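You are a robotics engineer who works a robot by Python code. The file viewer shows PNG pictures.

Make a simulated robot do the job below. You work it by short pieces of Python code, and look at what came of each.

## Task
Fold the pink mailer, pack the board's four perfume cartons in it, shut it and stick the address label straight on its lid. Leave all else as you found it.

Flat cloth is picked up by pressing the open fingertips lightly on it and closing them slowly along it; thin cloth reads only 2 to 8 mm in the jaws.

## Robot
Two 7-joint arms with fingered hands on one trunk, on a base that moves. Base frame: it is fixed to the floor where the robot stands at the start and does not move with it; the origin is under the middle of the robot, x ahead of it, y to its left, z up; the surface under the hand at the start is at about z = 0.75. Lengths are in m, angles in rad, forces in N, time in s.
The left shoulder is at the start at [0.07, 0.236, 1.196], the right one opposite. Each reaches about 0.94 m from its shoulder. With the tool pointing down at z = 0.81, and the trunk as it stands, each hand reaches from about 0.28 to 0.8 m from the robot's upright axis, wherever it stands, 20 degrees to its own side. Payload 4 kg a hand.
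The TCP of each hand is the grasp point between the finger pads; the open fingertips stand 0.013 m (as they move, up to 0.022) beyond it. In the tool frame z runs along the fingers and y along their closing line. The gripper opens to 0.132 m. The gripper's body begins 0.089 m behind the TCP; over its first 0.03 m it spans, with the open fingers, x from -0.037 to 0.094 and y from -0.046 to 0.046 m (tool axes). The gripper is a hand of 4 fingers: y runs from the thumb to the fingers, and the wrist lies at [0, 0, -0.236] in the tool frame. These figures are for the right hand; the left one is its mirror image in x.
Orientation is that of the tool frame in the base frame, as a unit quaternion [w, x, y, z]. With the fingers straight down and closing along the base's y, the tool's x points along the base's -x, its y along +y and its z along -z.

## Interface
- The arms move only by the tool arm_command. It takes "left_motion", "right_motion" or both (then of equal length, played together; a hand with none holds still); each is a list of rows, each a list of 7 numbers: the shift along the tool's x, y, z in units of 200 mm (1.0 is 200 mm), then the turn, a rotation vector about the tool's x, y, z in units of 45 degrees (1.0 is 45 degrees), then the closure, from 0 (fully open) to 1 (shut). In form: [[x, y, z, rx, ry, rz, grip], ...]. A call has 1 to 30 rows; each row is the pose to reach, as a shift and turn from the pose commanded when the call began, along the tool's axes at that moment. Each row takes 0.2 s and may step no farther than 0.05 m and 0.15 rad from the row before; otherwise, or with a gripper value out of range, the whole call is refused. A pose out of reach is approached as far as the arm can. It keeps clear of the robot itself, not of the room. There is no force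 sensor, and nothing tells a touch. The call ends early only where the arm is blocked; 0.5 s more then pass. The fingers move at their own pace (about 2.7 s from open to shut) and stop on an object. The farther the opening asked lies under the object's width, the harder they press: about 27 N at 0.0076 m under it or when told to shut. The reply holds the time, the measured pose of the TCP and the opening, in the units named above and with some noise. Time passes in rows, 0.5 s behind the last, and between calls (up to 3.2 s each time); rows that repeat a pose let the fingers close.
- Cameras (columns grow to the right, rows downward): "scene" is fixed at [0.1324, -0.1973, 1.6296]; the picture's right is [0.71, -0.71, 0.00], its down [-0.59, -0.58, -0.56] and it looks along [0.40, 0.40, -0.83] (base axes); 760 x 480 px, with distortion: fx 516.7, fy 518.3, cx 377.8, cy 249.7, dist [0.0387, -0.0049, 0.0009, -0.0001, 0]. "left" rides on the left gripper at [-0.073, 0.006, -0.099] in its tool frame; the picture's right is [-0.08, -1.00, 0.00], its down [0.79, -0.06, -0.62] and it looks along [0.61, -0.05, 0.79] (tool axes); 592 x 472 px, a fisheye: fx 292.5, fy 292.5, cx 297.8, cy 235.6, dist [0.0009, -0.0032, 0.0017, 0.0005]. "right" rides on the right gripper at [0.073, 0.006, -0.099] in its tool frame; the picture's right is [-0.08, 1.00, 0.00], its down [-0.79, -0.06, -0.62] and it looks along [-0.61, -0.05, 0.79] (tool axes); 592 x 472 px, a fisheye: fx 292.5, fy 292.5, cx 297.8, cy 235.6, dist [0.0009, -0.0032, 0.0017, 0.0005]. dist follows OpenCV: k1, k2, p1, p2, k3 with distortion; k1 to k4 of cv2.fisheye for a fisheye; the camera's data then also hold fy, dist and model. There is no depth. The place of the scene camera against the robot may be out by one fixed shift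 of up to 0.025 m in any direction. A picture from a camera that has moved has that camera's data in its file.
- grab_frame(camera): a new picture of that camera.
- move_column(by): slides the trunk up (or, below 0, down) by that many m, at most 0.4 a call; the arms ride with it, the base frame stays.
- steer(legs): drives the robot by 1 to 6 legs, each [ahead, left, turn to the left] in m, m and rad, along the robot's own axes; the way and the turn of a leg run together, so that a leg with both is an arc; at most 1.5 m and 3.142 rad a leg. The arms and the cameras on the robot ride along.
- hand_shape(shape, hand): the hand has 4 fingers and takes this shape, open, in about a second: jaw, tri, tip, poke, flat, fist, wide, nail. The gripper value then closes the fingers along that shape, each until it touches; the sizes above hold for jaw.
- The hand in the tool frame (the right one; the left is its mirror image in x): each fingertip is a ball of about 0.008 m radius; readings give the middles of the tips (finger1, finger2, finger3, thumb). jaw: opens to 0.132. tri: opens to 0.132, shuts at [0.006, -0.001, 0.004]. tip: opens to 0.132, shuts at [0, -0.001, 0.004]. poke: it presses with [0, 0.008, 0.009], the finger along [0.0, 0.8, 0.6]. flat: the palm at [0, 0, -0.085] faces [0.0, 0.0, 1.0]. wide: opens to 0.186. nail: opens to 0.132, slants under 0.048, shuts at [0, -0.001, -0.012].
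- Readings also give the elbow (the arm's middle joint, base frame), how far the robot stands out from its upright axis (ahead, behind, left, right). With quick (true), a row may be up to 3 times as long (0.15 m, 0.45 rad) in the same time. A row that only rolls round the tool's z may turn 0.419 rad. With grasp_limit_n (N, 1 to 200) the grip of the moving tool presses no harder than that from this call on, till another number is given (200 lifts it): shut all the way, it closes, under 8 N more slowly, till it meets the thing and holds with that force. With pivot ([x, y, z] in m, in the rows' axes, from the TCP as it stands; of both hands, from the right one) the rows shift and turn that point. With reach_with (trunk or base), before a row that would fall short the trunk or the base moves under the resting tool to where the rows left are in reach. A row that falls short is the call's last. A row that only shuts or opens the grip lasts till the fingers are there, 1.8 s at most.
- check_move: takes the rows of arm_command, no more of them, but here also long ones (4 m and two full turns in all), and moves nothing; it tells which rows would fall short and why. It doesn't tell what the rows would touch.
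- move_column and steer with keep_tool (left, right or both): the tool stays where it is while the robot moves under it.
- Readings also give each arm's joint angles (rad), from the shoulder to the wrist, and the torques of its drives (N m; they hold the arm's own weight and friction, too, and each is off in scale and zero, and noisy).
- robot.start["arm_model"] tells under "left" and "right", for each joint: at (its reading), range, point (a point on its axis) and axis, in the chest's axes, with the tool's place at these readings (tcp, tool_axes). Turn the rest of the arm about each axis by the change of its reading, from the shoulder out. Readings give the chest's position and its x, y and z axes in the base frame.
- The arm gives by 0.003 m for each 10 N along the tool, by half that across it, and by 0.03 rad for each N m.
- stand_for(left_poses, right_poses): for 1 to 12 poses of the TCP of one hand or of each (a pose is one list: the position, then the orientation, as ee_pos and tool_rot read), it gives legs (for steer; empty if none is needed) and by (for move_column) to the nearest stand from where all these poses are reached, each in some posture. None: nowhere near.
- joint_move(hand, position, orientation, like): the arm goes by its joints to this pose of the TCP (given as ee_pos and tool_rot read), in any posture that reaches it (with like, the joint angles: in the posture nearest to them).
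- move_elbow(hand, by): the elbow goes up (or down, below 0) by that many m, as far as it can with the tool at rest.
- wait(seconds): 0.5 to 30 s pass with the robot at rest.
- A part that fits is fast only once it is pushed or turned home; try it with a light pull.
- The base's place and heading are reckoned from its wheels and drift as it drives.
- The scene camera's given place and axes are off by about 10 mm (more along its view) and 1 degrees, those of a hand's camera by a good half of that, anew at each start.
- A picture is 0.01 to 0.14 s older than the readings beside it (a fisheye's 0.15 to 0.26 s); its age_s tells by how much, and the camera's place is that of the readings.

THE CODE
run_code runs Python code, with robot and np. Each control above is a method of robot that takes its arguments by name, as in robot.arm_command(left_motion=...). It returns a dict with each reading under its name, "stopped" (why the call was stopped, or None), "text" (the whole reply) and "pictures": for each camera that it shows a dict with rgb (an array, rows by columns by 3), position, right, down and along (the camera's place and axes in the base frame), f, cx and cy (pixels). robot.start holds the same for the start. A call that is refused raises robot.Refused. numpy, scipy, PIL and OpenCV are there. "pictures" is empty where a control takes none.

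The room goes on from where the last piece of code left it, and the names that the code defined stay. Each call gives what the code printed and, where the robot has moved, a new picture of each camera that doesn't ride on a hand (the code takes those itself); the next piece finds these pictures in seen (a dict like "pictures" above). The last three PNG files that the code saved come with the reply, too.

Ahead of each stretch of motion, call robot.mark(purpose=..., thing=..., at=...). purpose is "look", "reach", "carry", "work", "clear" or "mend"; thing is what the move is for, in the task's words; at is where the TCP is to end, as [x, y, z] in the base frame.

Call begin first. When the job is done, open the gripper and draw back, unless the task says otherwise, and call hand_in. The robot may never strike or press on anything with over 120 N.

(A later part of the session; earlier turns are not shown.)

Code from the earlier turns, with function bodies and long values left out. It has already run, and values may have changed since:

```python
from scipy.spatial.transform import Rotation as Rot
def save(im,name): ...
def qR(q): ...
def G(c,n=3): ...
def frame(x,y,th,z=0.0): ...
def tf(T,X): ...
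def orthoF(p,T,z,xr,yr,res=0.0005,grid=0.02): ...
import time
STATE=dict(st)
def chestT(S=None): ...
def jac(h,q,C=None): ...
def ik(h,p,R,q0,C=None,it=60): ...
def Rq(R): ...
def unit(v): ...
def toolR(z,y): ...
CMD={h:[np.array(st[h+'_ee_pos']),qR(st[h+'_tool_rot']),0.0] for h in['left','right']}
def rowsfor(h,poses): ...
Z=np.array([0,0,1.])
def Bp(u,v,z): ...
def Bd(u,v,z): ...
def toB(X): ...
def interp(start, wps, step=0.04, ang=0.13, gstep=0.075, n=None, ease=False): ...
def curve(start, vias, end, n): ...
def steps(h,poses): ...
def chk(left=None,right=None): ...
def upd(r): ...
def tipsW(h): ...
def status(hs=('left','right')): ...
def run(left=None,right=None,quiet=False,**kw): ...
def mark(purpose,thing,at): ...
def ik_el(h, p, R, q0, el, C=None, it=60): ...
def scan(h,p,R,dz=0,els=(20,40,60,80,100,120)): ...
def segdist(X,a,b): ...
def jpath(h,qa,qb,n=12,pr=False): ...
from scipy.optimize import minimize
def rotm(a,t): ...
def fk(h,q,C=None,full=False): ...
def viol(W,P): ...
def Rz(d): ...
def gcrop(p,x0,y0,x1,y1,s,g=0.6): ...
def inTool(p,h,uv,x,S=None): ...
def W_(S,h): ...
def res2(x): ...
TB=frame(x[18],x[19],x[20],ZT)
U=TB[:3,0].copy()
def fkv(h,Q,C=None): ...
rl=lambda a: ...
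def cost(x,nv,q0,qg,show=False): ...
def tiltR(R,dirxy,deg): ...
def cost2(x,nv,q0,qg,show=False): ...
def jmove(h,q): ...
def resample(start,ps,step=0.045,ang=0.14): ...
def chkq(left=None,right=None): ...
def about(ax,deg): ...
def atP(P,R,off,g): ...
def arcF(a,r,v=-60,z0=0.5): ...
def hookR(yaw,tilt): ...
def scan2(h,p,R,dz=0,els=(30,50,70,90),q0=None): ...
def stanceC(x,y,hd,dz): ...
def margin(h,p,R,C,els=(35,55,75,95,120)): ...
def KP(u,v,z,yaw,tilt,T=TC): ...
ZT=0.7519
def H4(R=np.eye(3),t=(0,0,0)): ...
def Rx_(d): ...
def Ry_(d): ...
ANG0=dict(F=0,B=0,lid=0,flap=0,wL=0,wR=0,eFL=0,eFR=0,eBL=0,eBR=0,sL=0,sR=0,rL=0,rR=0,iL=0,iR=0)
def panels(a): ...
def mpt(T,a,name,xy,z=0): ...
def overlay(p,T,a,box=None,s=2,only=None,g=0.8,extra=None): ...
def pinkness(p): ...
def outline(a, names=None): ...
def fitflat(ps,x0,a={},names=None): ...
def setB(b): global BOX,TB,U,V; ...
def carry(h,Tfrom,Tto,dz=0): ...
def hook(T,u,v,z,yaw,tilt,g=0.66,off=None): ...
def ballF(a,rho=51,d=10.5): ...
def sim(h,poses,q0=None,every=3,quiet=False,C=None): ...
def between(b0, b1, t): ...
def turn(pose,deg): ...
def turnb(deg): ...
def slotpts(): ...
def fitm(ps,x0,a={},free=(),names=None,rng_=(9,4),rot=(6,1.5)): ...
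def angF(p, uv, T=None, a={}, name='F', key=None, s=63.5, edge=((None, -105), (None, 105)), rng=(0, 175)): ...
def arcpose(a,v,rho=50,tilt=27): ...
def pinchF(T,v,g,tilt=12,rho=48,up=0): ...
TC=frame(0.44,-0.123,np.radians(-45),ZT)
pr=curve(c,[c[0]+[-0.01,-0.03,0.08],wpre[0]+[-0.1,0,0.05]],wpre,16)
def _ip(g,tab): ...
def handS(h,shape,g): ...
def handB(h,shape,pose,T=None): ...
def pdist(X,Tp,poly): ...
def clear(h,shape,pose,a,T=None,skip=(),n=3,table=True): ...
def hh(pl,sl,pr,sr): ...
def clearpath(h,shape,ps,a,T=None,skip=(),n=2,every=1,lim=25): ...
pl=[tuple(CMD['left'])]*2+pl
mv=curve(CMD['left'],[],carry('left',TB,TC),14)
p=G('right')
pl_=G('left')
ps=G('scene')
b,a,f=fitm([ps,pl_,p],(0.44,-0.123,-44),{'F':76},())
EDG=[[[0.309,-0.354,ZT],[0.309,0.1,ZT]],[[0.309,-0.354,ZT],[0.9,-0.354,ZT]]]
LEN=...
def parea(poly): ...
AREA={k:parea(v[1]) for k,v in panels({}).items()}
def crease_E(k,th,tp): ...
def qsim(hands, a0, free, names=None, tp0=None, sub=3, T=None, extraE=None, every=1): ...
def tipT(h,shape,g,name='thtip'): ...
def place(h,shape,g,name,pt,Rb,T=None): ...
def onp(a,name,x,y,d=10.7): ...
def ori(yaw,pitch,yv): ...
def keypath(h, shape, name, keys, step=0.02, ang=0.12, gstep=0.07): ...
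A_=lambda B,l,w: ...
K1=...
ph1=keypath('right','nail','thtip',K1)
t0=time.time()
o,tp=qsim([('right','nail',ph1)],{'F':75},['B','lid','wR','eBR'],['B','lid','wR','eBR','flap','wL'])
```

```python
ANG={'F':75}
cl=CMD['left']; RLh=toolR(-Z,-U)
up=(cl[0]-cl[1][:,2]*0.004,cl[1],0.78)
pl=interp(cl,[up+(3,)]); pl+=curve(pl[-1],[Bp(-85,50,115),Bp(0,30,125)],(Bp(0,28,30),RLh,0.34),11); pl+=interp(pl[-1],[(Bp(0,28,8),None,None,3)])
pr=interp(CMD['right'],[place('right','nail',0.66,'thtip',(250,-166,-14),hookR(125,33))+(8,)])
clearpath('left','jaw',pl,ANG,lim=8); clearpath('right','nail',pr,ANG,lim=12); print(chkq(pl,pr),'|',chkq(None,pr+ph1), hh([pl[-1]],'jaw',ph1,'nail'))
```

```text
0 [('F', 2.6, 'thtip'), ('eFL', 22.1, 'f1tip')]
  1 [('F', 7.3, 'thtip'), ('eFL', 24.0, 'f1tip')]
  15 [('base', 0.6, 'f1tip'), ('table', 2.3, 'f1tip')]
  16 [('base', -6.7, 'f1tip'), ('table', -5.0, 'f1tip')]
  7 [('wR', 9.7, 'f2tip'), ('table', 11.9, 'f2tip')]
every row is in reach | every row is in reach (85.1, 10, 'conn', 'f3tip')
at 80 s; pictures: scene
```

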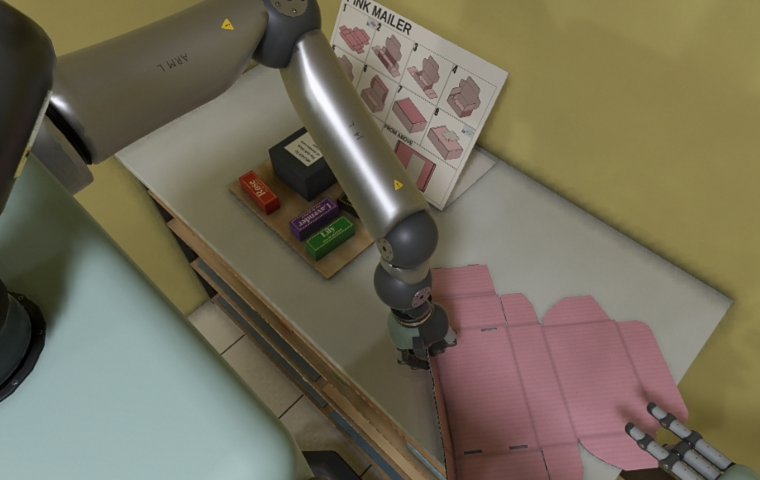

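```python
mark('reach','back wall and lid of the pink mailer',pr[-1][0]); run(pl,pr,grasp_limit_n=200)
p=G('right'); pl_=G('left'); ps=G('scene')
for q in(ps,pl_,p): print(fitm([q],BOX,ANG,(),rng_=(6,4),rot=(3,1.5)))
b,a,f=fitm([ps,pl_],BOX,ANG,(),rng_=(6,4),rot=(3,1.5)); setB(b)
save(np.hstack([overlay(p,TB,a,s=1.3,extra=EDG),overlay(pl_,TB,a,s=1.3,extra=EDG)]),'a.png')
```

```text
["left joints allow a turn about the tool's z of: [2.443, -4.363]", "right joints allow a turn about the tool's z of: [3.316, -3.84]"]
t 84.9
left B [ 2.3 27.5 14.6] dev [ 2.3 -0.5  6.6] rot dev [-0.5  0.3  0. ] w 0.0884 g 0.34
   tips [[-53.4, 49.8, 9.7], [-50.8, 27.2, 10.3], [-47.8, 4.9, 10.4], [54.8, 27.2, 10.6]]
   q [1.398, -0.229, -2.119, 1.136, -1.037, 0.056, -0.836] tau [11.09, -1.17, 0.58, 0.14, -0.41, -0.06, 0.02]
right B [ 229.8 -139.1   -6.5] dev [-1.  -0.6  0. ] rot dev [0.  0.2 0.1] w 0.047 g 0.66
   tips [[165.5, -88.2, 56.4], [218.6, -123.4, 19.4], [203.4, -61.8, 58.0], [249.2, -166.2, -14.4]]
   q [0.85, 0.784, -1.035, 0.709, -1.286, 0.271, -0.19] tau [19.12, 8.6, 6.16, 1.52, -0.25, 0.76, -0.08]
(array([  0.453 ,  -0.1261, -41.4147]), {'F': 75}, np.float64(-15.441324156758451))
(array([  0.4547,  -0.1274, -41.9371]), {'F': 75}, np.float64(-17.779705871275823))
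(array([  0.4547,  -0.1272, -41.2144]), {'F': 75}, np.float64(-11.48437161624612))
at 85 s; pictures: scene, a.png
```

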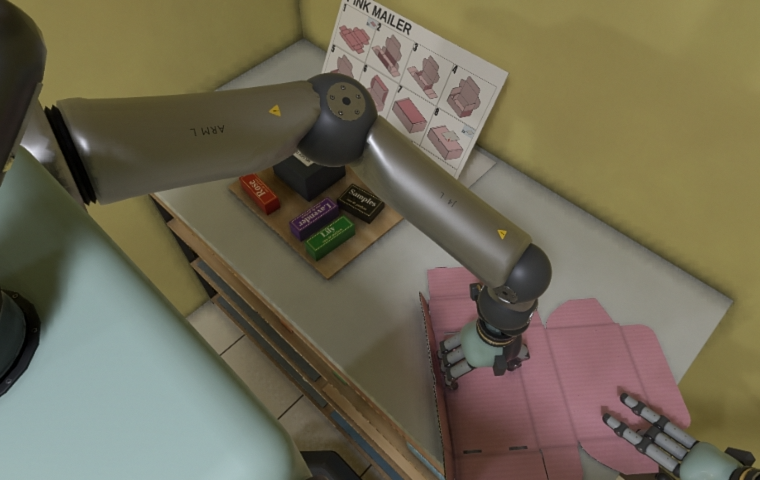

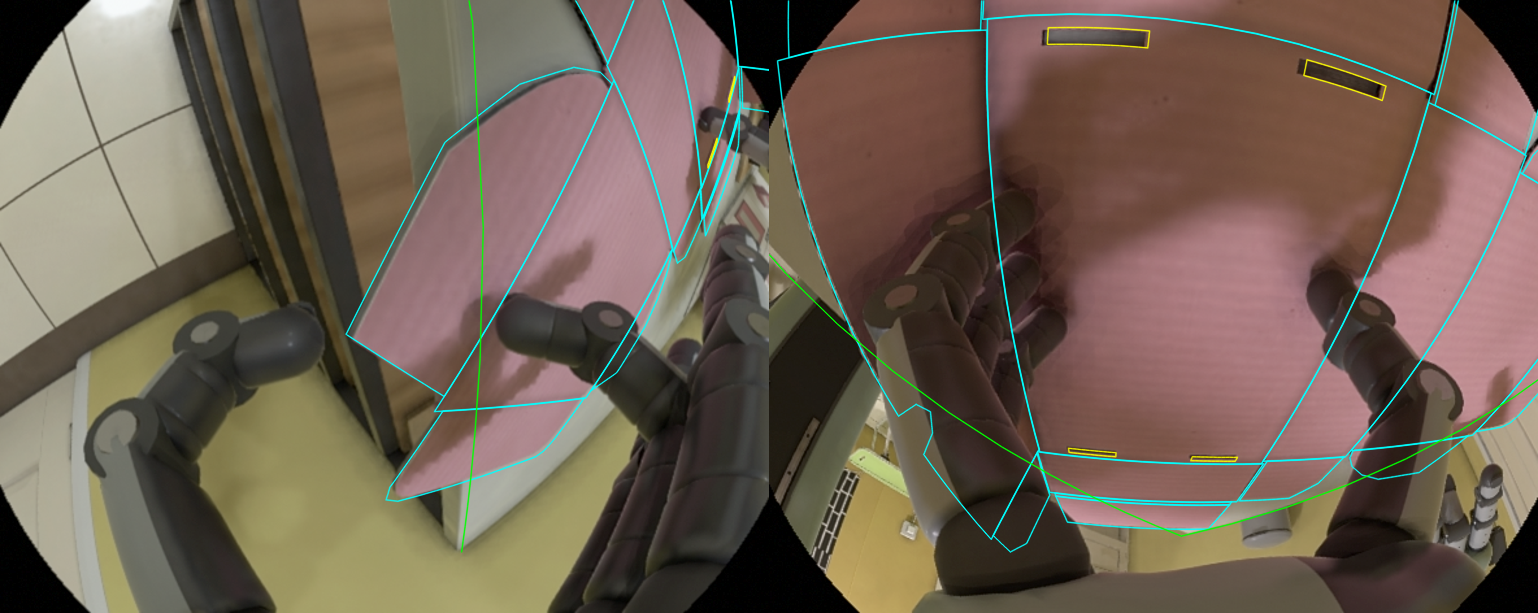

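```python
ph1=keypath('right','nail','thtip',K1,step=0.022,ang=0.12)
print(len(ph1),BOX); k4=[i for i,q in enumerate(ph1) if np.linalg.norm(toB(q[0]+q[1]@tipT('right','nail',q[2]))-K1[3][0])<0.1][0]
pr=interp(CMD['right'],[ph1[0]+(3,)])+ph1[1:k4+1]
mark('work','back wall and lid of the pink mailer',ph1[-1][0]); run(None,pr)
p=G('right'); pl_=G('left'); ps=G('scene'); a={'F':75,'B':41,'lid':21,'wR':18}
save(np.hstack([overlay(p,TB,a,s=1.3),overlay(ps,TB,a,(380,173,760,480),s=2)[:613]]),'a.png')
```

```text
28 [  0.4546  -0.1273 -41.8733]
["right joints allow a turn about the tool's z of: [3.84, -2.443]"]
t 88.4
right B [ 117.4 -131.5  117.6] dev [-1.1 -1.6  1.7] rot dev [-0.1  0.1 -0.1] w 0.0431 g 0.66
   tips [[27.9, -171.0, 151.0], [95.1, -143.8, 137.3], [36.5, -138.7, 182.9], [150.9, -133.7, 111.2]]
   q [0.415, 1.262, -0.798, 1.632, -0.894, 0.545, -0.595] tau [11.76, 14.35, 9.58, 2.56, 0.23, 1.4, 0.08]
at 89 s; pictures: scene, a.png
```

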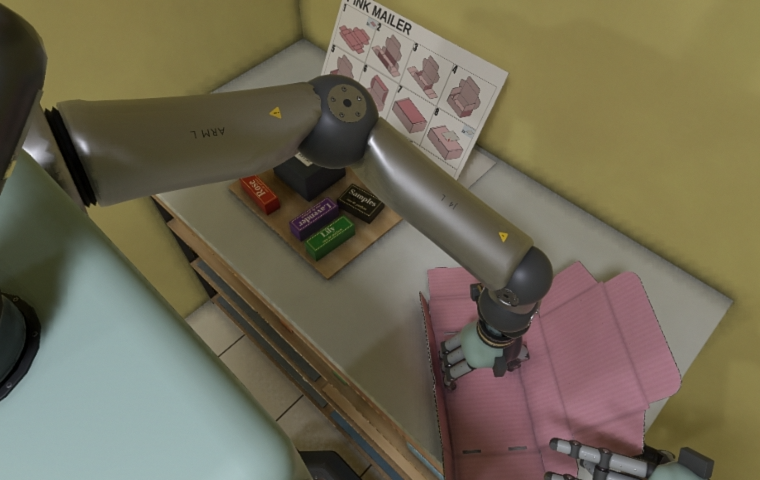

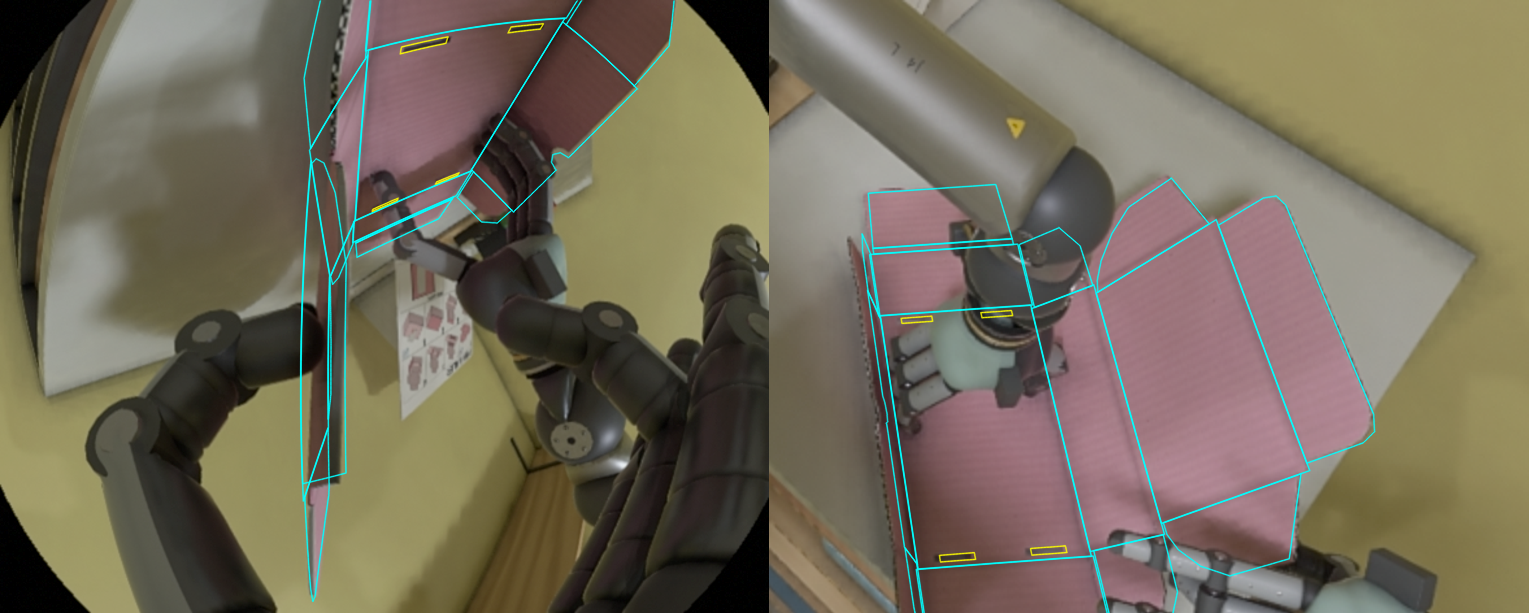

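```python
run(None,ph1[k4+1:])
p=G('right'); pl_=G('left'); ps=G('scene'); a={'F':73,'B':79,'lid':-2}
save(np.hstack([overlay(p,TB,a,s=1.3),overlay(pl_,TB,a,s=1.3)]),'a.png'); print(STATE['right_fingertips'])
```

```text
["right joints allow a turn about the tool's z of: [4.887, -1.92]"]
t 92.0
right B [  54.3 -147.6   55.9] dev [ 0.7 -2.5  2.6] rot dev [ 0.1 -0.  -0.1] w 0.1018 g 0.0
   tips [[21.1, -246.3, 41.8], [20.9, -196.9, 53.4], [2.1, -233.9, 81.4], [85.9, -88.3, 53.7]]
   q [0.878, 0.972, -1.452, 1.189, -1.222, 0.853, -1.827] tau [16.44, 7.58, 7.27, 2.76, -0.31, 1.38, -0.06]
[[0.0228, 0.102, -0.0111], [0.0002, 0.0595, 0.0048], [-0.0228, 0.101, -0.0112], [0.0005, -0.0671, 0.0033]]
at 92 s; pictures: scene, a.png
```

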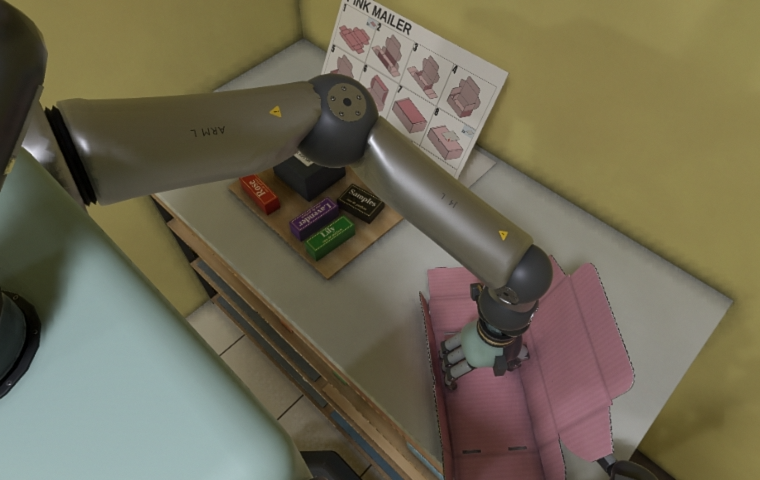

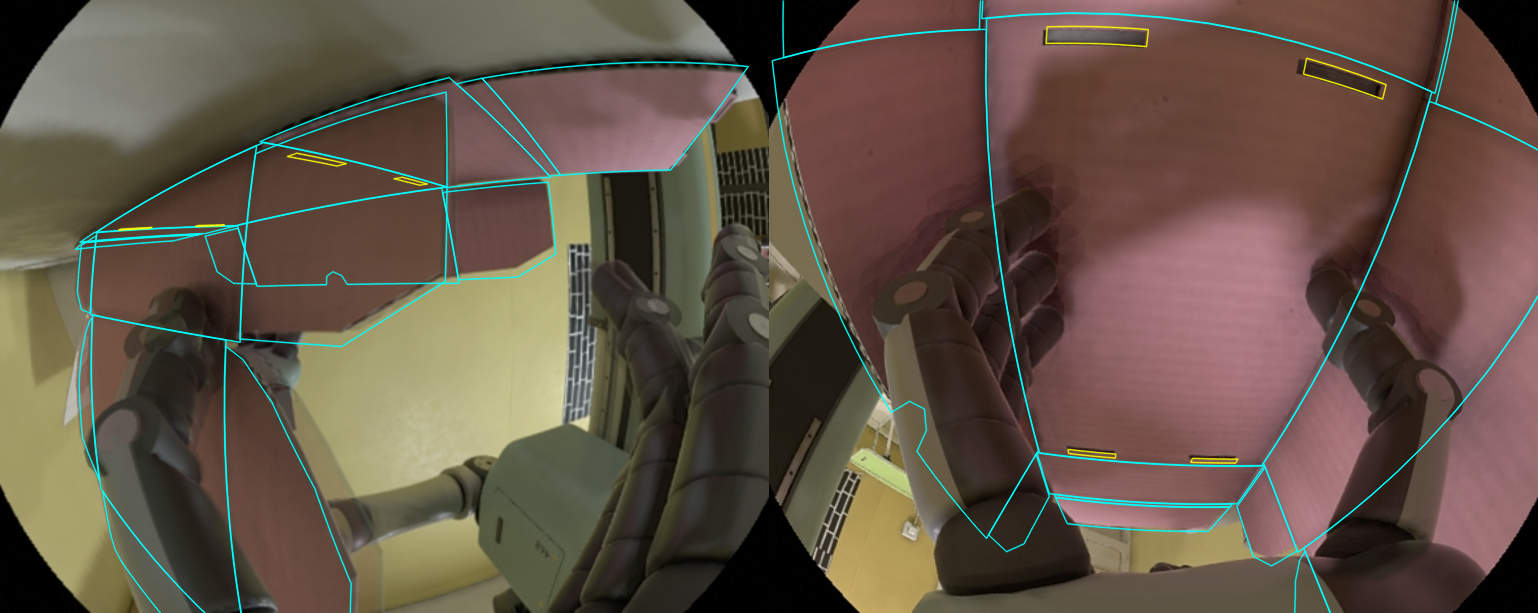

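```python
cur=tuple(CMD['right'])
def bw(B,s,v): return onp({'B':B},'B',s,v)
K2=[(K1[-1][0],K1[-1][1],0.0),(bw(62,50,-72),ori(156,31,[-0.4,-0.9,0]),0.0),(bw(42,52,-68),ori(160,31,[-0.3,-0.9,0.25]),0.0)]
back=keypath('right','nail','thtip',K2,step=0.012)
K3=[K2[-1],(bw(65,56,-62),ori(158,33,[-0.35,-0.9,0.15]),0.0),(bw(90,55,-60),ori(156,38,[-0.4,-0.9,0.1]),0.0),(bw(112,53,-60),ori(154,44,[-0.4,-0.9,0.15]),0.0),(bw(130,50,-60),ori(152,50,[-0.4,-0.9,0.2]),0.0),(bw(143,47,-60),ori(150,54,[-0.4,-0.9,0.2]),0.0)]
over=keypath('right','nail','thtip',K3,step=0.011)
clearpath('right','nail',back+over,{'F':73},skip=('B','lid','wR','eBR','flap','wL'),lim=22)
o,tp=qsim([('right','nail',back+over[1:])],{'F':73,'B':79},['B','lid','wR','eBR'],['B','lid','wR','eBR','flap','wL'],tp0={'B':36},sub=2)
Lside=(Bp(0,207,7),toolR(-Z,-U),0.3)
print([clear('left','jaw',Lside,{'F':73,'B':B},skip=('iL','sL','rL'),table=False,n=2) for B in(110,125,143)])
print(chkq([Lside],back+over))
```

```text
2 [('iR', 17.6, 'f1tip'), ('table', 19.2, 'f1tip')]
  4 [('table', 19.5, 'thtip'), ('iR', 36.6, 'f1tip')]
  5 [('table', 19.5, 'thtip'), ('iR', 36.6, 'f1tip')]
0 {'B': 79, 'lid': -2, 'wR': 0, 'eBR': 0} [('R.thtip', 'B', [52, -78, -9], 2.6)]
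1 {'B': 70, 'lid': -3, 'wR': 0, 'eBR': 0} [('R.thtip', 'B', [51, -75, -10], 2.3)]
2 {'B': 61, 'lid': -4, 'wR': 0, 'eBR': 0} [('R.thtip', 'B', [50, -72, -10], 1.9)]
3 {'B': 52, 'lid': 4, 'wR': 6, 'eBR': 0} [('R.thtip', 'B', [50, -70, -10], 0.6), ('R.body', 'wR', [44, 86, -20], 0.3)]
4 {'B': 47, 'lid': 8, 'wR': 13, 'eBR': 0} [('R.body', 'wR', [61, 86, -18], 0.5)]
5 {'B': 50, 'lid': 8, 'wR': 13, 'eBR': 0} [('R.thtip', 'B', [52, -66, -11], 0.1), ('R.body', 'wR', [60, 87, -18], 0.5)]
6 {'B': 58, 'lid': 4, 'wR': 7, 'eBR': 0} [('R.thtip', 'B', [54, -64, -10], 0.9), ('R.body', 'wR', [60, 88, -18], 0.3)]
7 {'B': 64, 'lid': 0, 'wR': 3, 'eBR': 0} [('R.thtip', 'B', [56, -62, -10], 1.5), ('R.body', 'wR', [61, 89, -18], 0.1)]
8 {'B': 72, 'lid': -3, 'wR': 0, 'eBR': 0} [('R.thtip', 'B', [55, -61, -10], 2.2)]
9 {'B': 81, 'lid': -1, 'wR': 0, 'eBR': 0} [('R.thtip', 'B', [54, -61, -10], 2.6)]
10 {'B': 89, 'lid': 0, 'wR': 0, 'eBR': 0} [('R.thtip', 'B', [55, -60, -9], 2.7)]
11 {'B': 100, 'lid': 1, 'wR': 0, 'eBR': 0} [('R.thtip', 'B', [53, -60, -9], 2.9)]
12 {'B': 111, 'lid': 3, 'wR': 0, 'eBR': 0} [('R.thtip', 'B', [53, -60, -9], 2.9)]
13 {'B': 119, 'lid': 4, 'wR': 0, 'eBR': 0} [('R.thtip', 'B', [51, -60, -9], 3.1)]
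14 {'B': 128, 'lid': 5, 'wR': 0, 'eBR': 0} [('R.thtip', 'B', [50, -60, -9], 3.3)]
15 {'B': 141, 'lid': 6, 'wR': 0, 'eBR': 0} [('R.thtip', 'B', [47, -60, -9], 3.6)]
[[('wL', (-0.9, 'conn')), ('eFL', (12.8, 'f3tip'))], [('eFL', (12.8, 'f3tip')), ('wL', (18.7, 'body'))], [('eFL', (12.8, 'f3tip')), ('wL', (21.1, 'f3P'))]]
every row is in reach
at 92 s; pictures: scene
```

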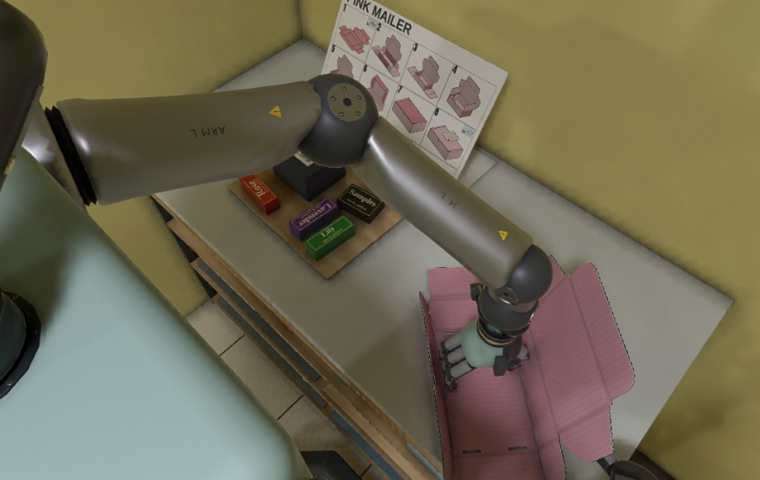

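```python
RLs=about(U,-3)@toolR(-Z,-U); print(toB(Bp(0,0,0)-RLs[:,2]*0.2))
cl=CMD['left']
pl=[tuple(cl)]*3+interp(cl,[(Bp(0,28,14),None,None,2),(Bp(0,34,30),None,None,2)])
pl+=curve(pl[-1],[Bp(0,120,40)],(Bp(0,210,27),RLs,0.3),7)
clearpath('left','jaw',pl,{'F':72,'B':50},lim=6,skip=('base',),n=2)
mark('reach','left side flap of the pink mailer, to hold it down',Bp(0,210,8)); run(pl,back[1:])
p=G('right'); pl_=G('left'); ps=G('scene')
b,a,f=fitm([ps,pl_],BOX,{'F':72,'B':48,'lid':8,'wR':13},('F','B'),rng_=(15,4),rot=(6,1.5)); print(BOX,b,a,f)
save(np.hstack([overlay(ps,frame(b[0],b[1],np.radians(b[2]),ZT),a,(380,173,760,480),s=2)[:613],overlay(pl_,frame(b[0],b[1],np.radians(b[2]),ZT),a,s=1.3)]),'a.png')
```

```text
[ -0.      10.4672 199.7259]
  0 [('table', -5.0, 'f1tip'), ('F', 3.5, 'f1tip')]
  1 [('table', -5.0, 'f1tip'), ('F', 3.5, 'f1tip')]
  2 [('table', -5.0, 'f1tip'), ('F', 3.5, 'f1tip')]
  3 [('table', -2.0, 'f1tip'), ('F', 6.6, 'f1tip')]
  4 [('table', 1.0, 'f1tip'), ('B', 8.9, 'thtip')]
["left joints allow a turn about the tool's z of: [2.094, -6.283]", "right joints allow a turn about the tool's z of: [5.061, -1.92]"]
t 95.6
left B [  2.9 210.7  27.5] dev [2.9 0.7 0.5] rot dev [ 0.1  0.  -0.1] w 0.0906 g 0.3
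   tips [[-49.9, 233.3, 21.0], [-50.3, 210.9, 22.5], [-50.2, 188.1, 23.7], [57.6, 210.6, 22.9]]
   q [1.459, -0.019, -2.203, 0.955, -0.955, 0.293, -1.211] tau [22.13, -1.34, 3.87, -3.28, -0.04, 0.05, 0.04]
right B [  85.7 -136.4   44.9] dev [ 0.5 -0.6  0.9] rot dev [0.1 0.2 0.1] w 0.1319 g 0.0
   tips [[59.6, -238.1, 49.6], [49.6, -200.8, 56.0], [41.9, -220.6, 87.8], [116.1, -67.6, 29.5]]
   q [1.176, 0.667, -2.061, 0.805, -1.267, 1.22, -1.895] tau [19.37, 4.85, 5.31, -2.67, -0.56, 0.91, -0.05]
[  0.4546  -0.1273 -41.8733] [  0.452   -0.118  -42.5529] {'F': 68.4, 'B': 35.5, 'lid': 8, 'wR': 13} -23.138076719455846
at 96 s; pictures: scene, a.png
```

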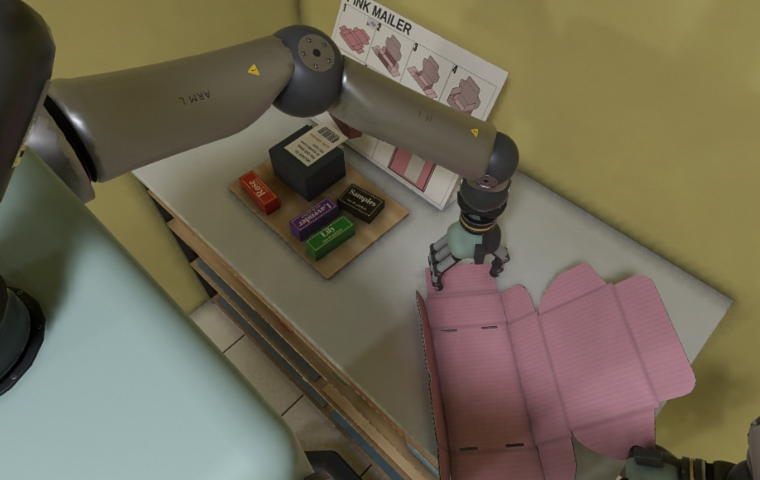

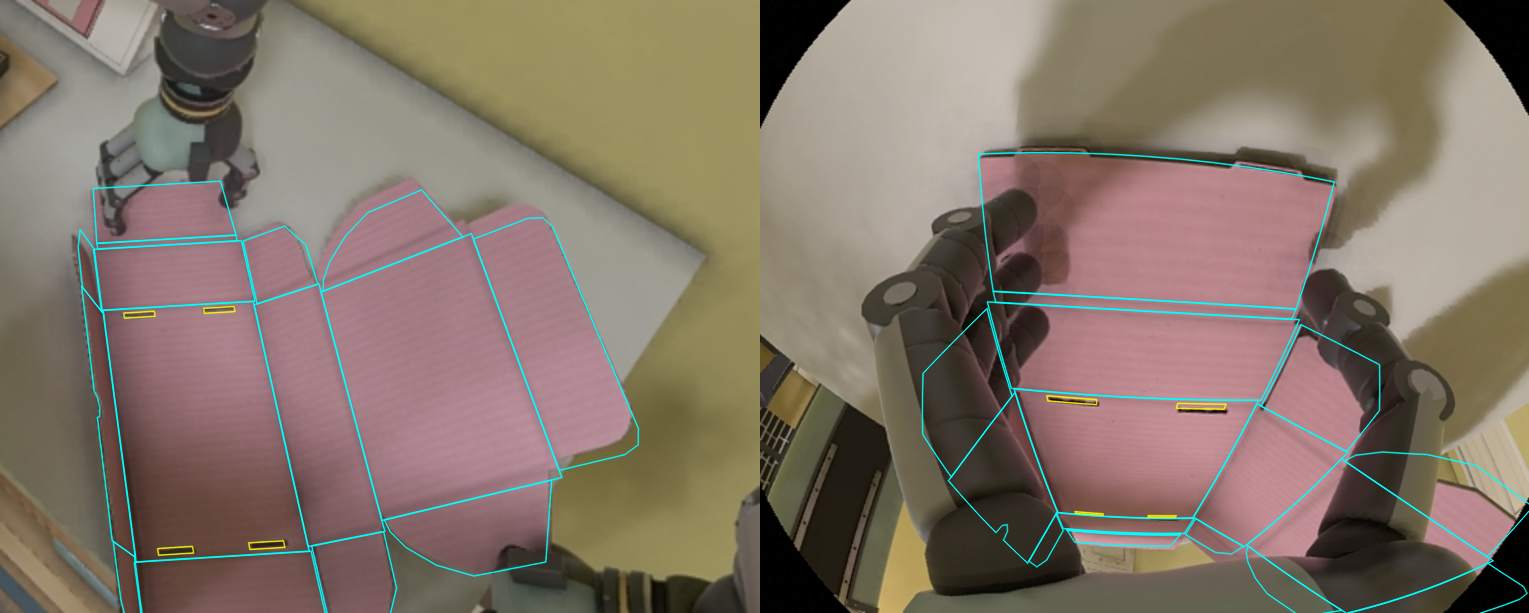

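```python
setB((0.4505,-0.1195,-42.3)); RLs=about(U,-3)@toolR(-Z,-U)
pl=interp(CMD['left'],[(Bp(-3,210,18),RLs,0.31,2),(Bp(-3,210,5.5),RLs,0.31,3)])
run(pl,None,quiet=True)
pl_=G('left'); ps=G('scene')
b,a,f=fitm([ps,pl_],BOX,{'F':70,'B':42,'lid':8,'wR':13},(),names=['iL','iR','sL','sR','F'],rng_=(9,4),rot=(3,1.5)); print(b); setB(b)
K3=[(toB(CMD['right'][0]+CMD['right'][1]@tipT('right','nail',0)),TB[:3,:3].T@CMD['right'][1],0.0)]+K3[1:]
over=keypath('right','nail','thtip',K3[:4],step=0.012)
mark('work','back wall of the pink mailer',place('right','nail',0,'thtip',*K3[-1][:2])[0]); run(None,over[1:]); status(('left',))
p=G('right'); pl_=G('left'); ps=G('scene')
b,a,f=fitm([ps,pl_],BOX,{'F':70,'B':110,'lid':2},('B',),rng_=(9,4),rot=(4.5,1.5)); print(b,a,f); setB(b)
save(np.hstack([overlay(p,TB,a,s=1.3),overlay(pl_,TB,a,s=1.3)]),'a.png')
```

```text
["left joints allow a turn about the tool's z of: [1.92, -6.283]"]
[  0.4529  -0.1156 -42.2914]
["right joints allow a turn about the tool's z of: [4.538, -1.745]"]
t 99.1
right B [  28.7 -132.3   64.2] dev [ 4.  -5.3  2. ] rot dev [ 0.8 -0.6 -1.7] w 0.1317 g 0.0
   tips [[-3.7, -232.2, 60.1], [-12.7, -194.3, 64.4], [-29.6, -213.7, 92.8], [68.2, -64.8, 60.5]]
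   q [0.979, 1.105, -1.536, 1.646, -0.976, 0.501, -1.363] tau [14.13, 1.46, 8.25, 4.34, 0.75, 1.97, -0.25]
left B [ -0.5 208.   14.3] dev [1.6 2.5 8.8] rot dev [ 1.2  0.7 -0.8] w 0.0919 g 0.31
   tips [[-55.6, 231.4, 9.8], [-54.2, 208.1, 9.9], [-53.9, 186.2, 10.6], [55.9, 206.8, 9.3]]
   q [1.438, -0.019, -2.227, 0.935, -0.946, 0.288, -1.239] tau [11.55, -2.31, 2.08, -0.07, 1.17, 0.4, 0.44]
[  0.4431  -0.1067 -45.3559] {'F': 70, 'B': 84.0, 'lid': 2} -22.148762021441637
at 100 s; pictures: scene, a.png
```

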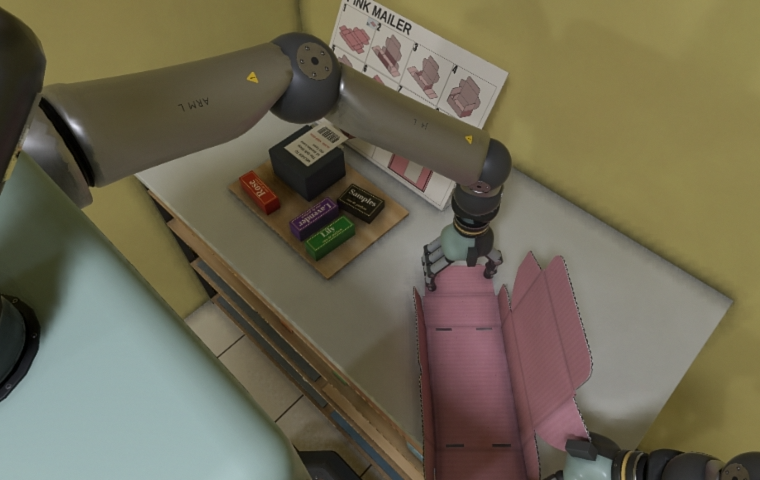

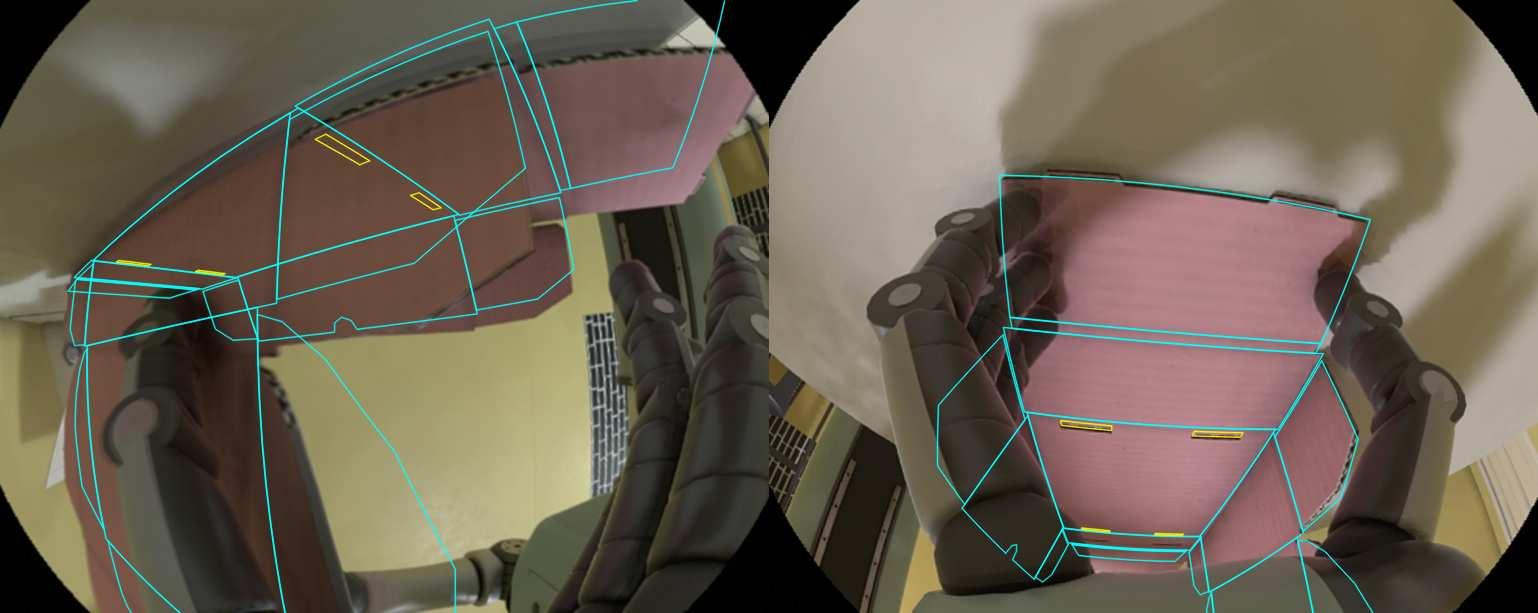

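```python
save(np.hstack([gcrop(ps,400,230,680,480,3,0.7),gcrop(p,60,200,360,472,750/272,0.6)[:750]]),'a.png')
b,a,f=fitm([ps],BOX,{'F':70,'B':90,'lid':0,'wR':0},('B','lid','wR'),rng_=(3,4),rot=(1.5,1.5)); print(b,a)
save(overlay(ps,TB,a,(400,230,680,480),3),'b.png')
print(clear('right','nail',(np.array(STATE['right_ee_pos']),qR(STATE['right_tool_rot']),0),a,n=5)); print(STATE['right_fingertips'])
```

```text
[  0.443   -0.1075 -45.2343] {'F': 70, 'B': 86.0, 'lid': -5.5, 'wR': -30.4}
[('wR', (-10.0, 'body')), ('B', (-1.9, 'thtip')), ('lid', (-0.5, 'thtip')), ('eBR', (27.9, 'thM')), ('flap', (45.8, 'body'))]
[[0.0228, 0.102, -0.0111], [-0.0002, 0.0745, 0.0046], [-0.0228, 0.101, -0.0112], [-0.0006, -0.0782, 0.0009]]
at 100 s; pictures: a.png, b.png
```

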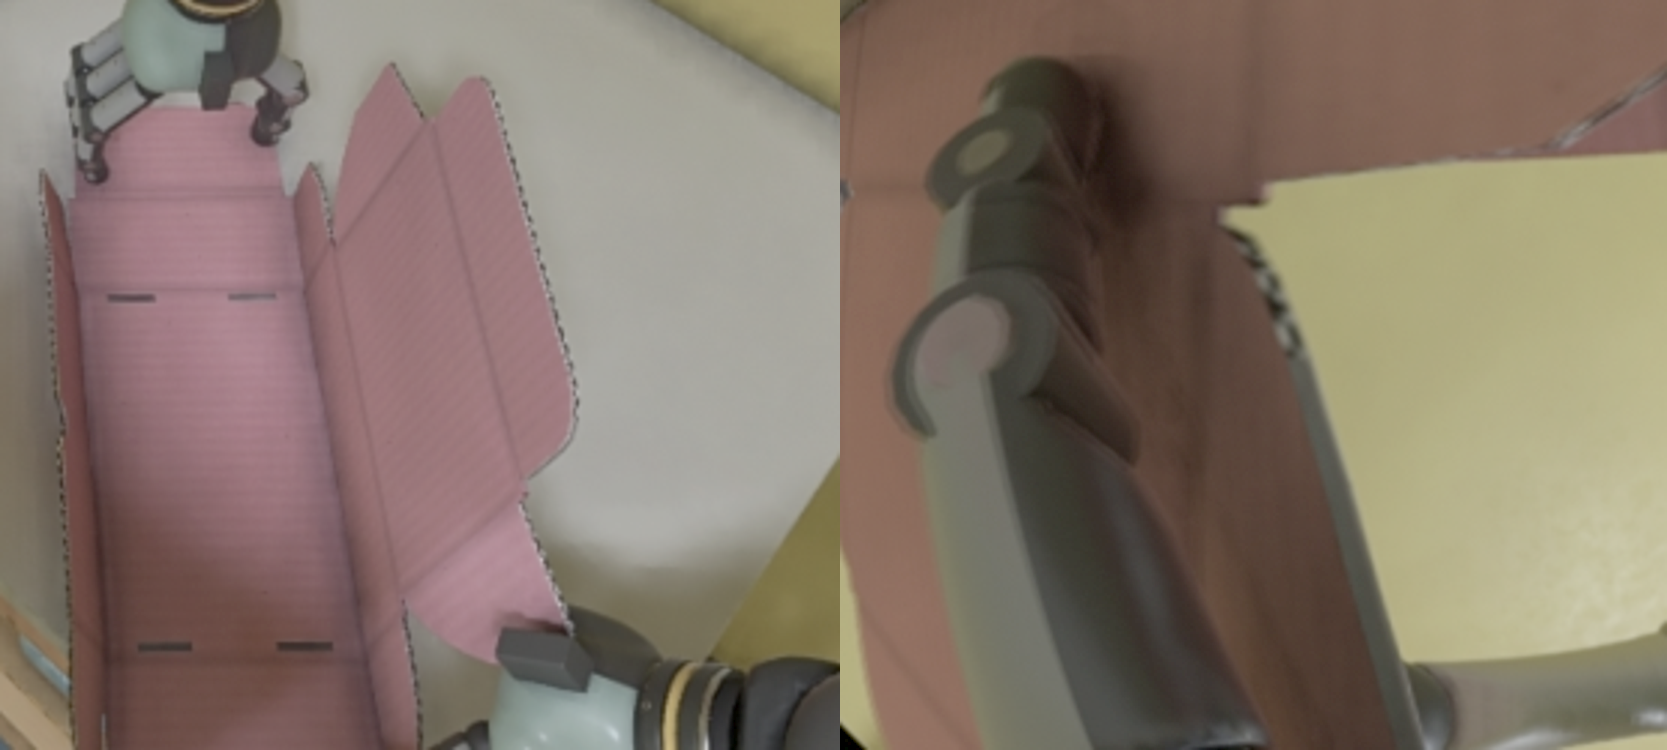

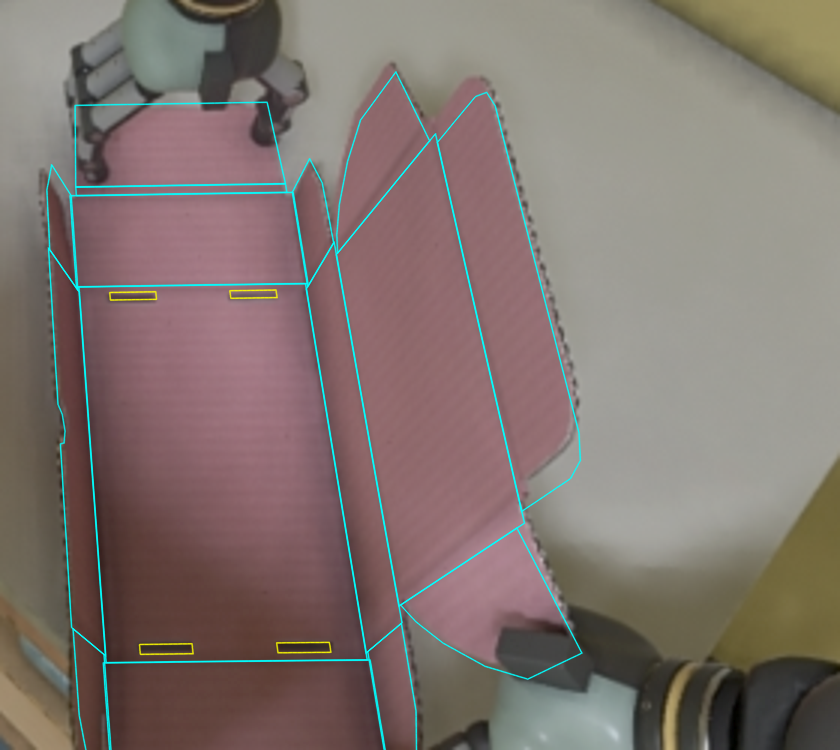

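```python
_handS=handS
def handS(h,shape,g):
    S,N_=_handS(h,shape,g); S=S.copy(); i=N_.index('conn'); sg=1 if h=='right' else -1
    S[i]=[-44*sg,0,-108,12]; S=np.vstack([S,[-44*sg,0,-128,12],[-44*sg,0,-146,12]]); return S,N_+['conn','conn']
cur=(toB(CMD['right'][0]+CMD['right'][1]@tipT('right','nail',0)),TB[:3,:3].T@CMD['right'][1],0.0); print(cur[0])
Kf=[cur,(bw(86,53,-88),ori(154,33,[-0.4,-0.9,0.05]),0.0)]
free_=keypath('right','nail','thtip',Kf,step=0.008)
for q in free_: print(clear('right','nail',q,{'F':70,'B':86,'lid':-3,'wR':-30},skip=('B',),n=2),clear('right','nail',q,{'F':70,'B':86,'lid':0,'wR':0},skip=('B',),n=2))
print(chkq(None,free_))
```

```text
[ 75.4807 -56.0561  54.849 ]
[('wR', (-9.7, 'body')), ('lid', (-2.2, 'thD'))] [('wR', (-4.8, 'conn')), ('lid', (-2.2, 'thD'))]
[('wR', (-5.1, 'body')), ('lid', (-0.7, 'thtip'))] [('lid', (-0.6, 'thtip')), ('wR', (0.2, 'conn'))]
[('wR', (-4.6, 'body')), ('lid', (0.1, 'thtip'))] [('lid', (0.2, 'thtip')), ('wR', (6.6, 'conn'))]
[('wR', (0.6, 'body')), ('lid', (1.1, 'thtip'))] [('lid', (1.1, 'thtip')), ('wR', (10.7, 'thD'))]
[('lid', (2.2, 'thtip')), ('wR', (6.7, 'thP'))] [('lid', (2.2, 'thtip')), ('wR', (7.9, 'thD'))]
[('lid', (3.4, 'thtip')), ('wR', (6.5, 'thD'))] [('lid', (3.4, 'thtip')), ('wR', (7.4, 'thtip'))]
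every row is in reach
at 100 s; pictures: scene
```

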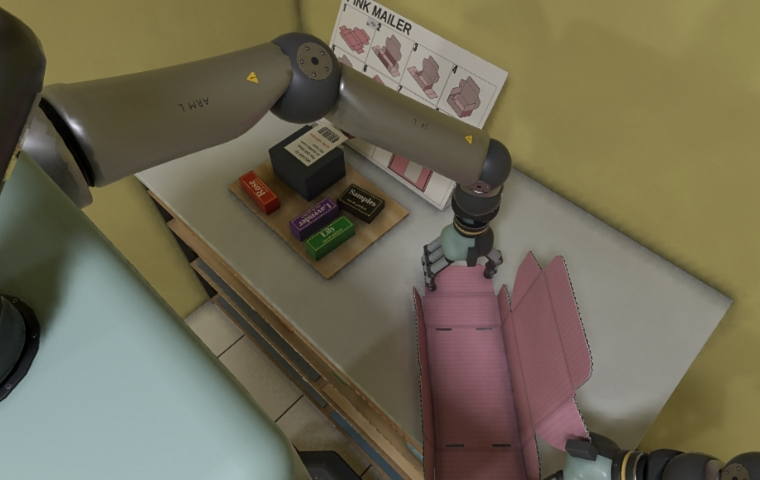

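```python
mark('mend','right wing of the mailer lid',free_[-1][0]); run(None,free_[1:]); status(('left',))
p=G('right'); pl_=G('left'); ps=G('scene')
b,a,f=fitm([ps,pl_],BOX,{'F':70,'B':86,'lid':0,'wR':0},('B','lid','wR'),rng_=(6,4),rot=(3,1.5)); print(b,a,f); setB(b)
save(np.hstack([overlay(p,TB,a,s=1.3),overlay(ps,TB,a,(380,173,760,480),s=2)[:613]]),'a.png')
```

```text
["right joints allow a turn about the tool's z of: [4.712, -1.745]"]
t 101.4
right B [  51.1 -158.6   58.3] dev [-1.3 -1.7  0.8] rot dev [-0.1  0.2 -0.3] w 0.1317 g 0.0
   tips [[24.1, -259.6, 47.5], [13.8, -223.2, 57.7], [2.9, -246.7, 85.9], [81.6, -91.3, 55.4]]
   q [0.923, 1.105, -1.576, 1.48, -0.967, 0.77, -1.564] tau [14.5, 7.87, 8.26, 1.72, -0.1, 1.26, -0.08]
left B [  1.4 208.7  14.6] dev [1.3 2.9 9.1] rot dev [ 0.9  0.8 -0.7] w 0.0908 g 0.31
   tips [[-53.7, 229.2, 9.5], [-52.2, 205.8, 10.3], [-50.7, 184.0, 11.1], [56.4, 210.6, 9.5]]
   q [1.44, -0.021, -2.225, 0.937, -0.949, 0.288, -1.236] tau [11.32, -2.28, 2.28, -0.17, 1.46, 0.24, 0.3]
[  0.4315  -0.1004 -46.9217] {'F': 70, 'B': 59.6, 'lid': -3.8, 'wR': 6.7} -21.76350789642847
at 101 s; pictures: scene, a.png
```

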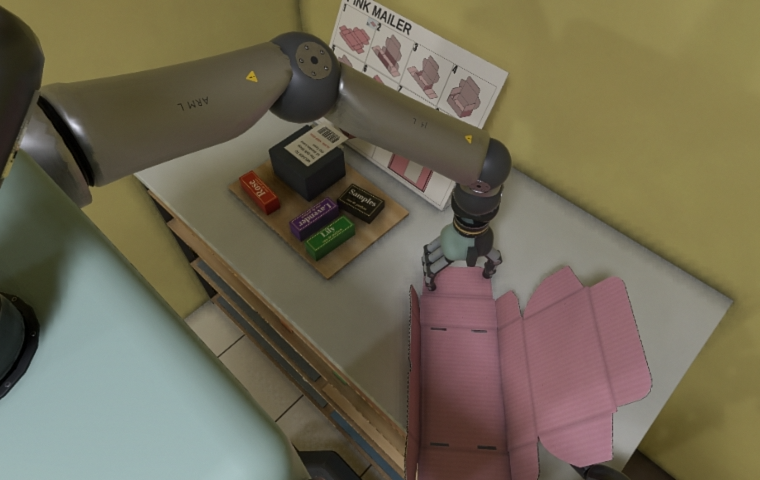

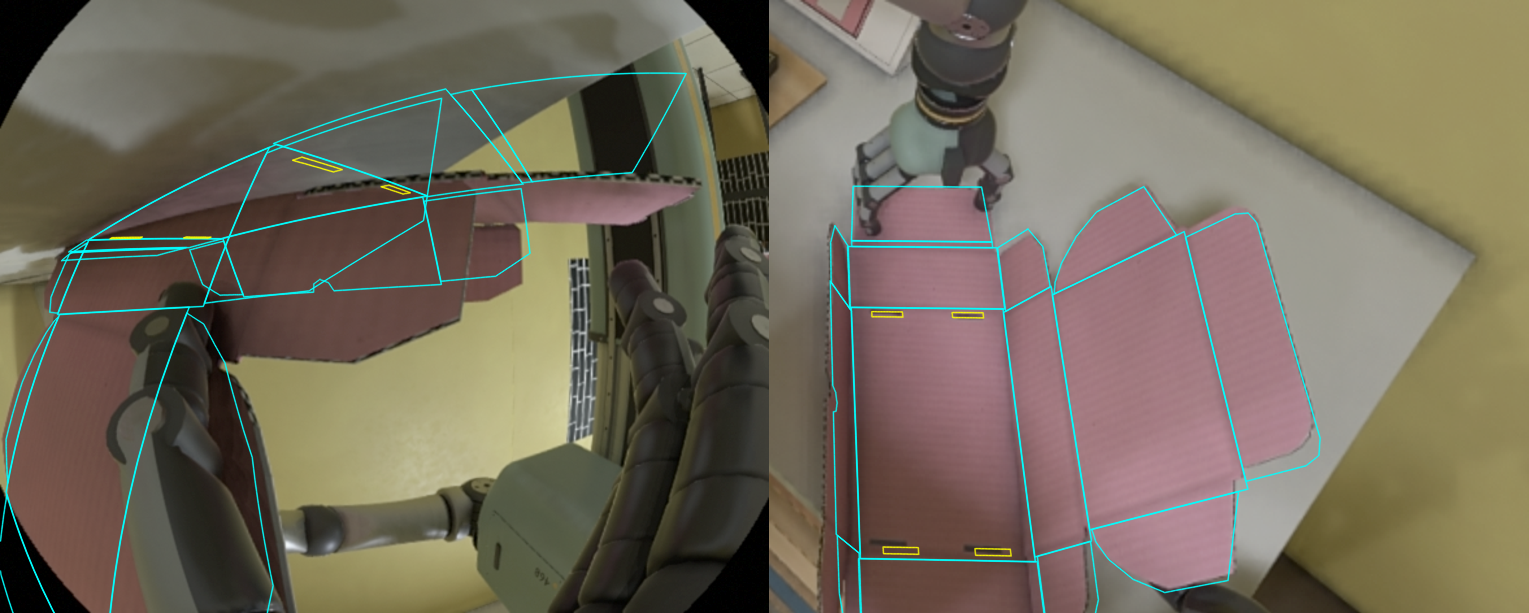

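```python
def holdC(u,v,tilt,g=0.2,press=0,T=None,h='left',yv=(0,-1,0),lean=(1,0,0)):
    t=np.radians(tilt); R0_=toolR(np.array(lean)*np.sin(t)+np.array([0,0,-np.cos(t)]),yv); S,N_=handS(h,'jaw',g)
    fs=[N_.index(k+'tip') for k in('f1','f2','f3')]; ti=N_.index('thtip')
    def dz(r):
        R_=R0_@Rx_(r); Zs=S[:,:3]@R_[2]-S[:,3]; return Zs[fs].min()-Zs[ti]
    from scipy.optimize import brentq
    R_=R0_@Rx_(brentq(dz,-20,20)); Zs=S[ti,:3]@R_[2]-S[ti,3]; T=TB if T is None else T
    return (tf(T,np.array([u,v,1.7-Zs-press])/1000),T[:3,:3]@R_,g)
for tilt in(30,38,45):
    for u in(-35,-25,-15):
        q=holdC(u,20,tilt)
        Fm=max([F for F in range(10,80) if clear('left','jaw',q,{'F':F},skip=[k for k in panels({}) if k not in('F','eFL','eFR')],table=False)[0][1][0]>0 ]+[-1])
        lm=max([l for l in range(-60,5) if clear('left','jaw',q,{'B':140,'lid':l},skip=[k for k in panels({}) if k not in('lid','flap','wL','wR')],table=False)[0][1][0]>0 and clear('left','jaw',q,{'B':140,'lid':l-6},skip=[k for k in panels({}) if k not in('lid','flap','wL','wR')],table=False)[0][1][0]>0 and all(clear('left','jaw',q,{'B':140,'lid':l2},skip=[k for k in panels({}) if k not in('lid','flap','wL','wR')],table=False)[0][1][0]>0 for l2 in range(-60,l,8))]+[-99])
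        print(tilt,u,'front wall max',Fm,'lid',lm,clear('left','jaw',q,{'B':140,'F':Fm,'lid':lm},skip=['base'],table=False,n=4))
print(chkq([holdC(-25,20,38)],None))
```

```text
30 -35 front wall max 63 lid -19 [('F', (0.6, 'f1P')), ('flap', (1.1, 'conn')), ('lid', (1.5, 'conn')), ('sL', (18.8, 'thtip'))]
30 -25 front wall max 71 lid -23 [('F', (0.6, 'f1P')), ('lid', (0.9, 'conn')), ('flap', (2.5, 'conn')), ('sL', (18.8, 'thtip'))]
30 -15 front wall max 79 lid -28 [('F', (1.1, 'f1P')), ('lid', (1.3, 'conn')), ('flap', (6.5, 'conn')), ('B', (11.4, 'f3tip'))]
38 -35 front wall max 55 lid -12 [('F', (0.8, 'f1P')), ('lid', (1.3, 'conn')), ('flap', (1.3, 'conn')), ('sL', (19.2, 'thtip'))]
38 -25 front wall max 63 lid -16 [('F', (0.6, 'f1P')), ('lid', (1.7, 'conn')), ('flap', (3.1, 'conn')), ('sL', (19.2, 'thtip'))]
38 -15 front wall max 70 lid -20 [('F', (0.7, 'f1P')), ('lid', (1.3, 'conn')), ('flap', (4.3, 'conn')), ('B', (12.8, 'f3tip'))]
45 -35 front wall max 48 lid -6 [('F', (0.4, 'f1P')), ('lid', (0.4, 'conn')), ('flap', (0.7, 'conn')), ('sL', (19.7, 'thtip'))]
45 -25 front wall max 55 lid -10 [('F', (1.0, 'f1P')), ('lid', (1.9, 'conn')), ('flap', (3.6, 'conn')), ('sL', (19.7, 'thtip'))]
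45 -15 front wall max 62 lid -13 [('lid', (0.4, 'conn')), ('F', (1.0, 'f1P')), ('flap', (3.1, 'conn')), ('B', (16.3, 'f3tip'))]
every row is in reach
at 101 s; pictures: scene
```

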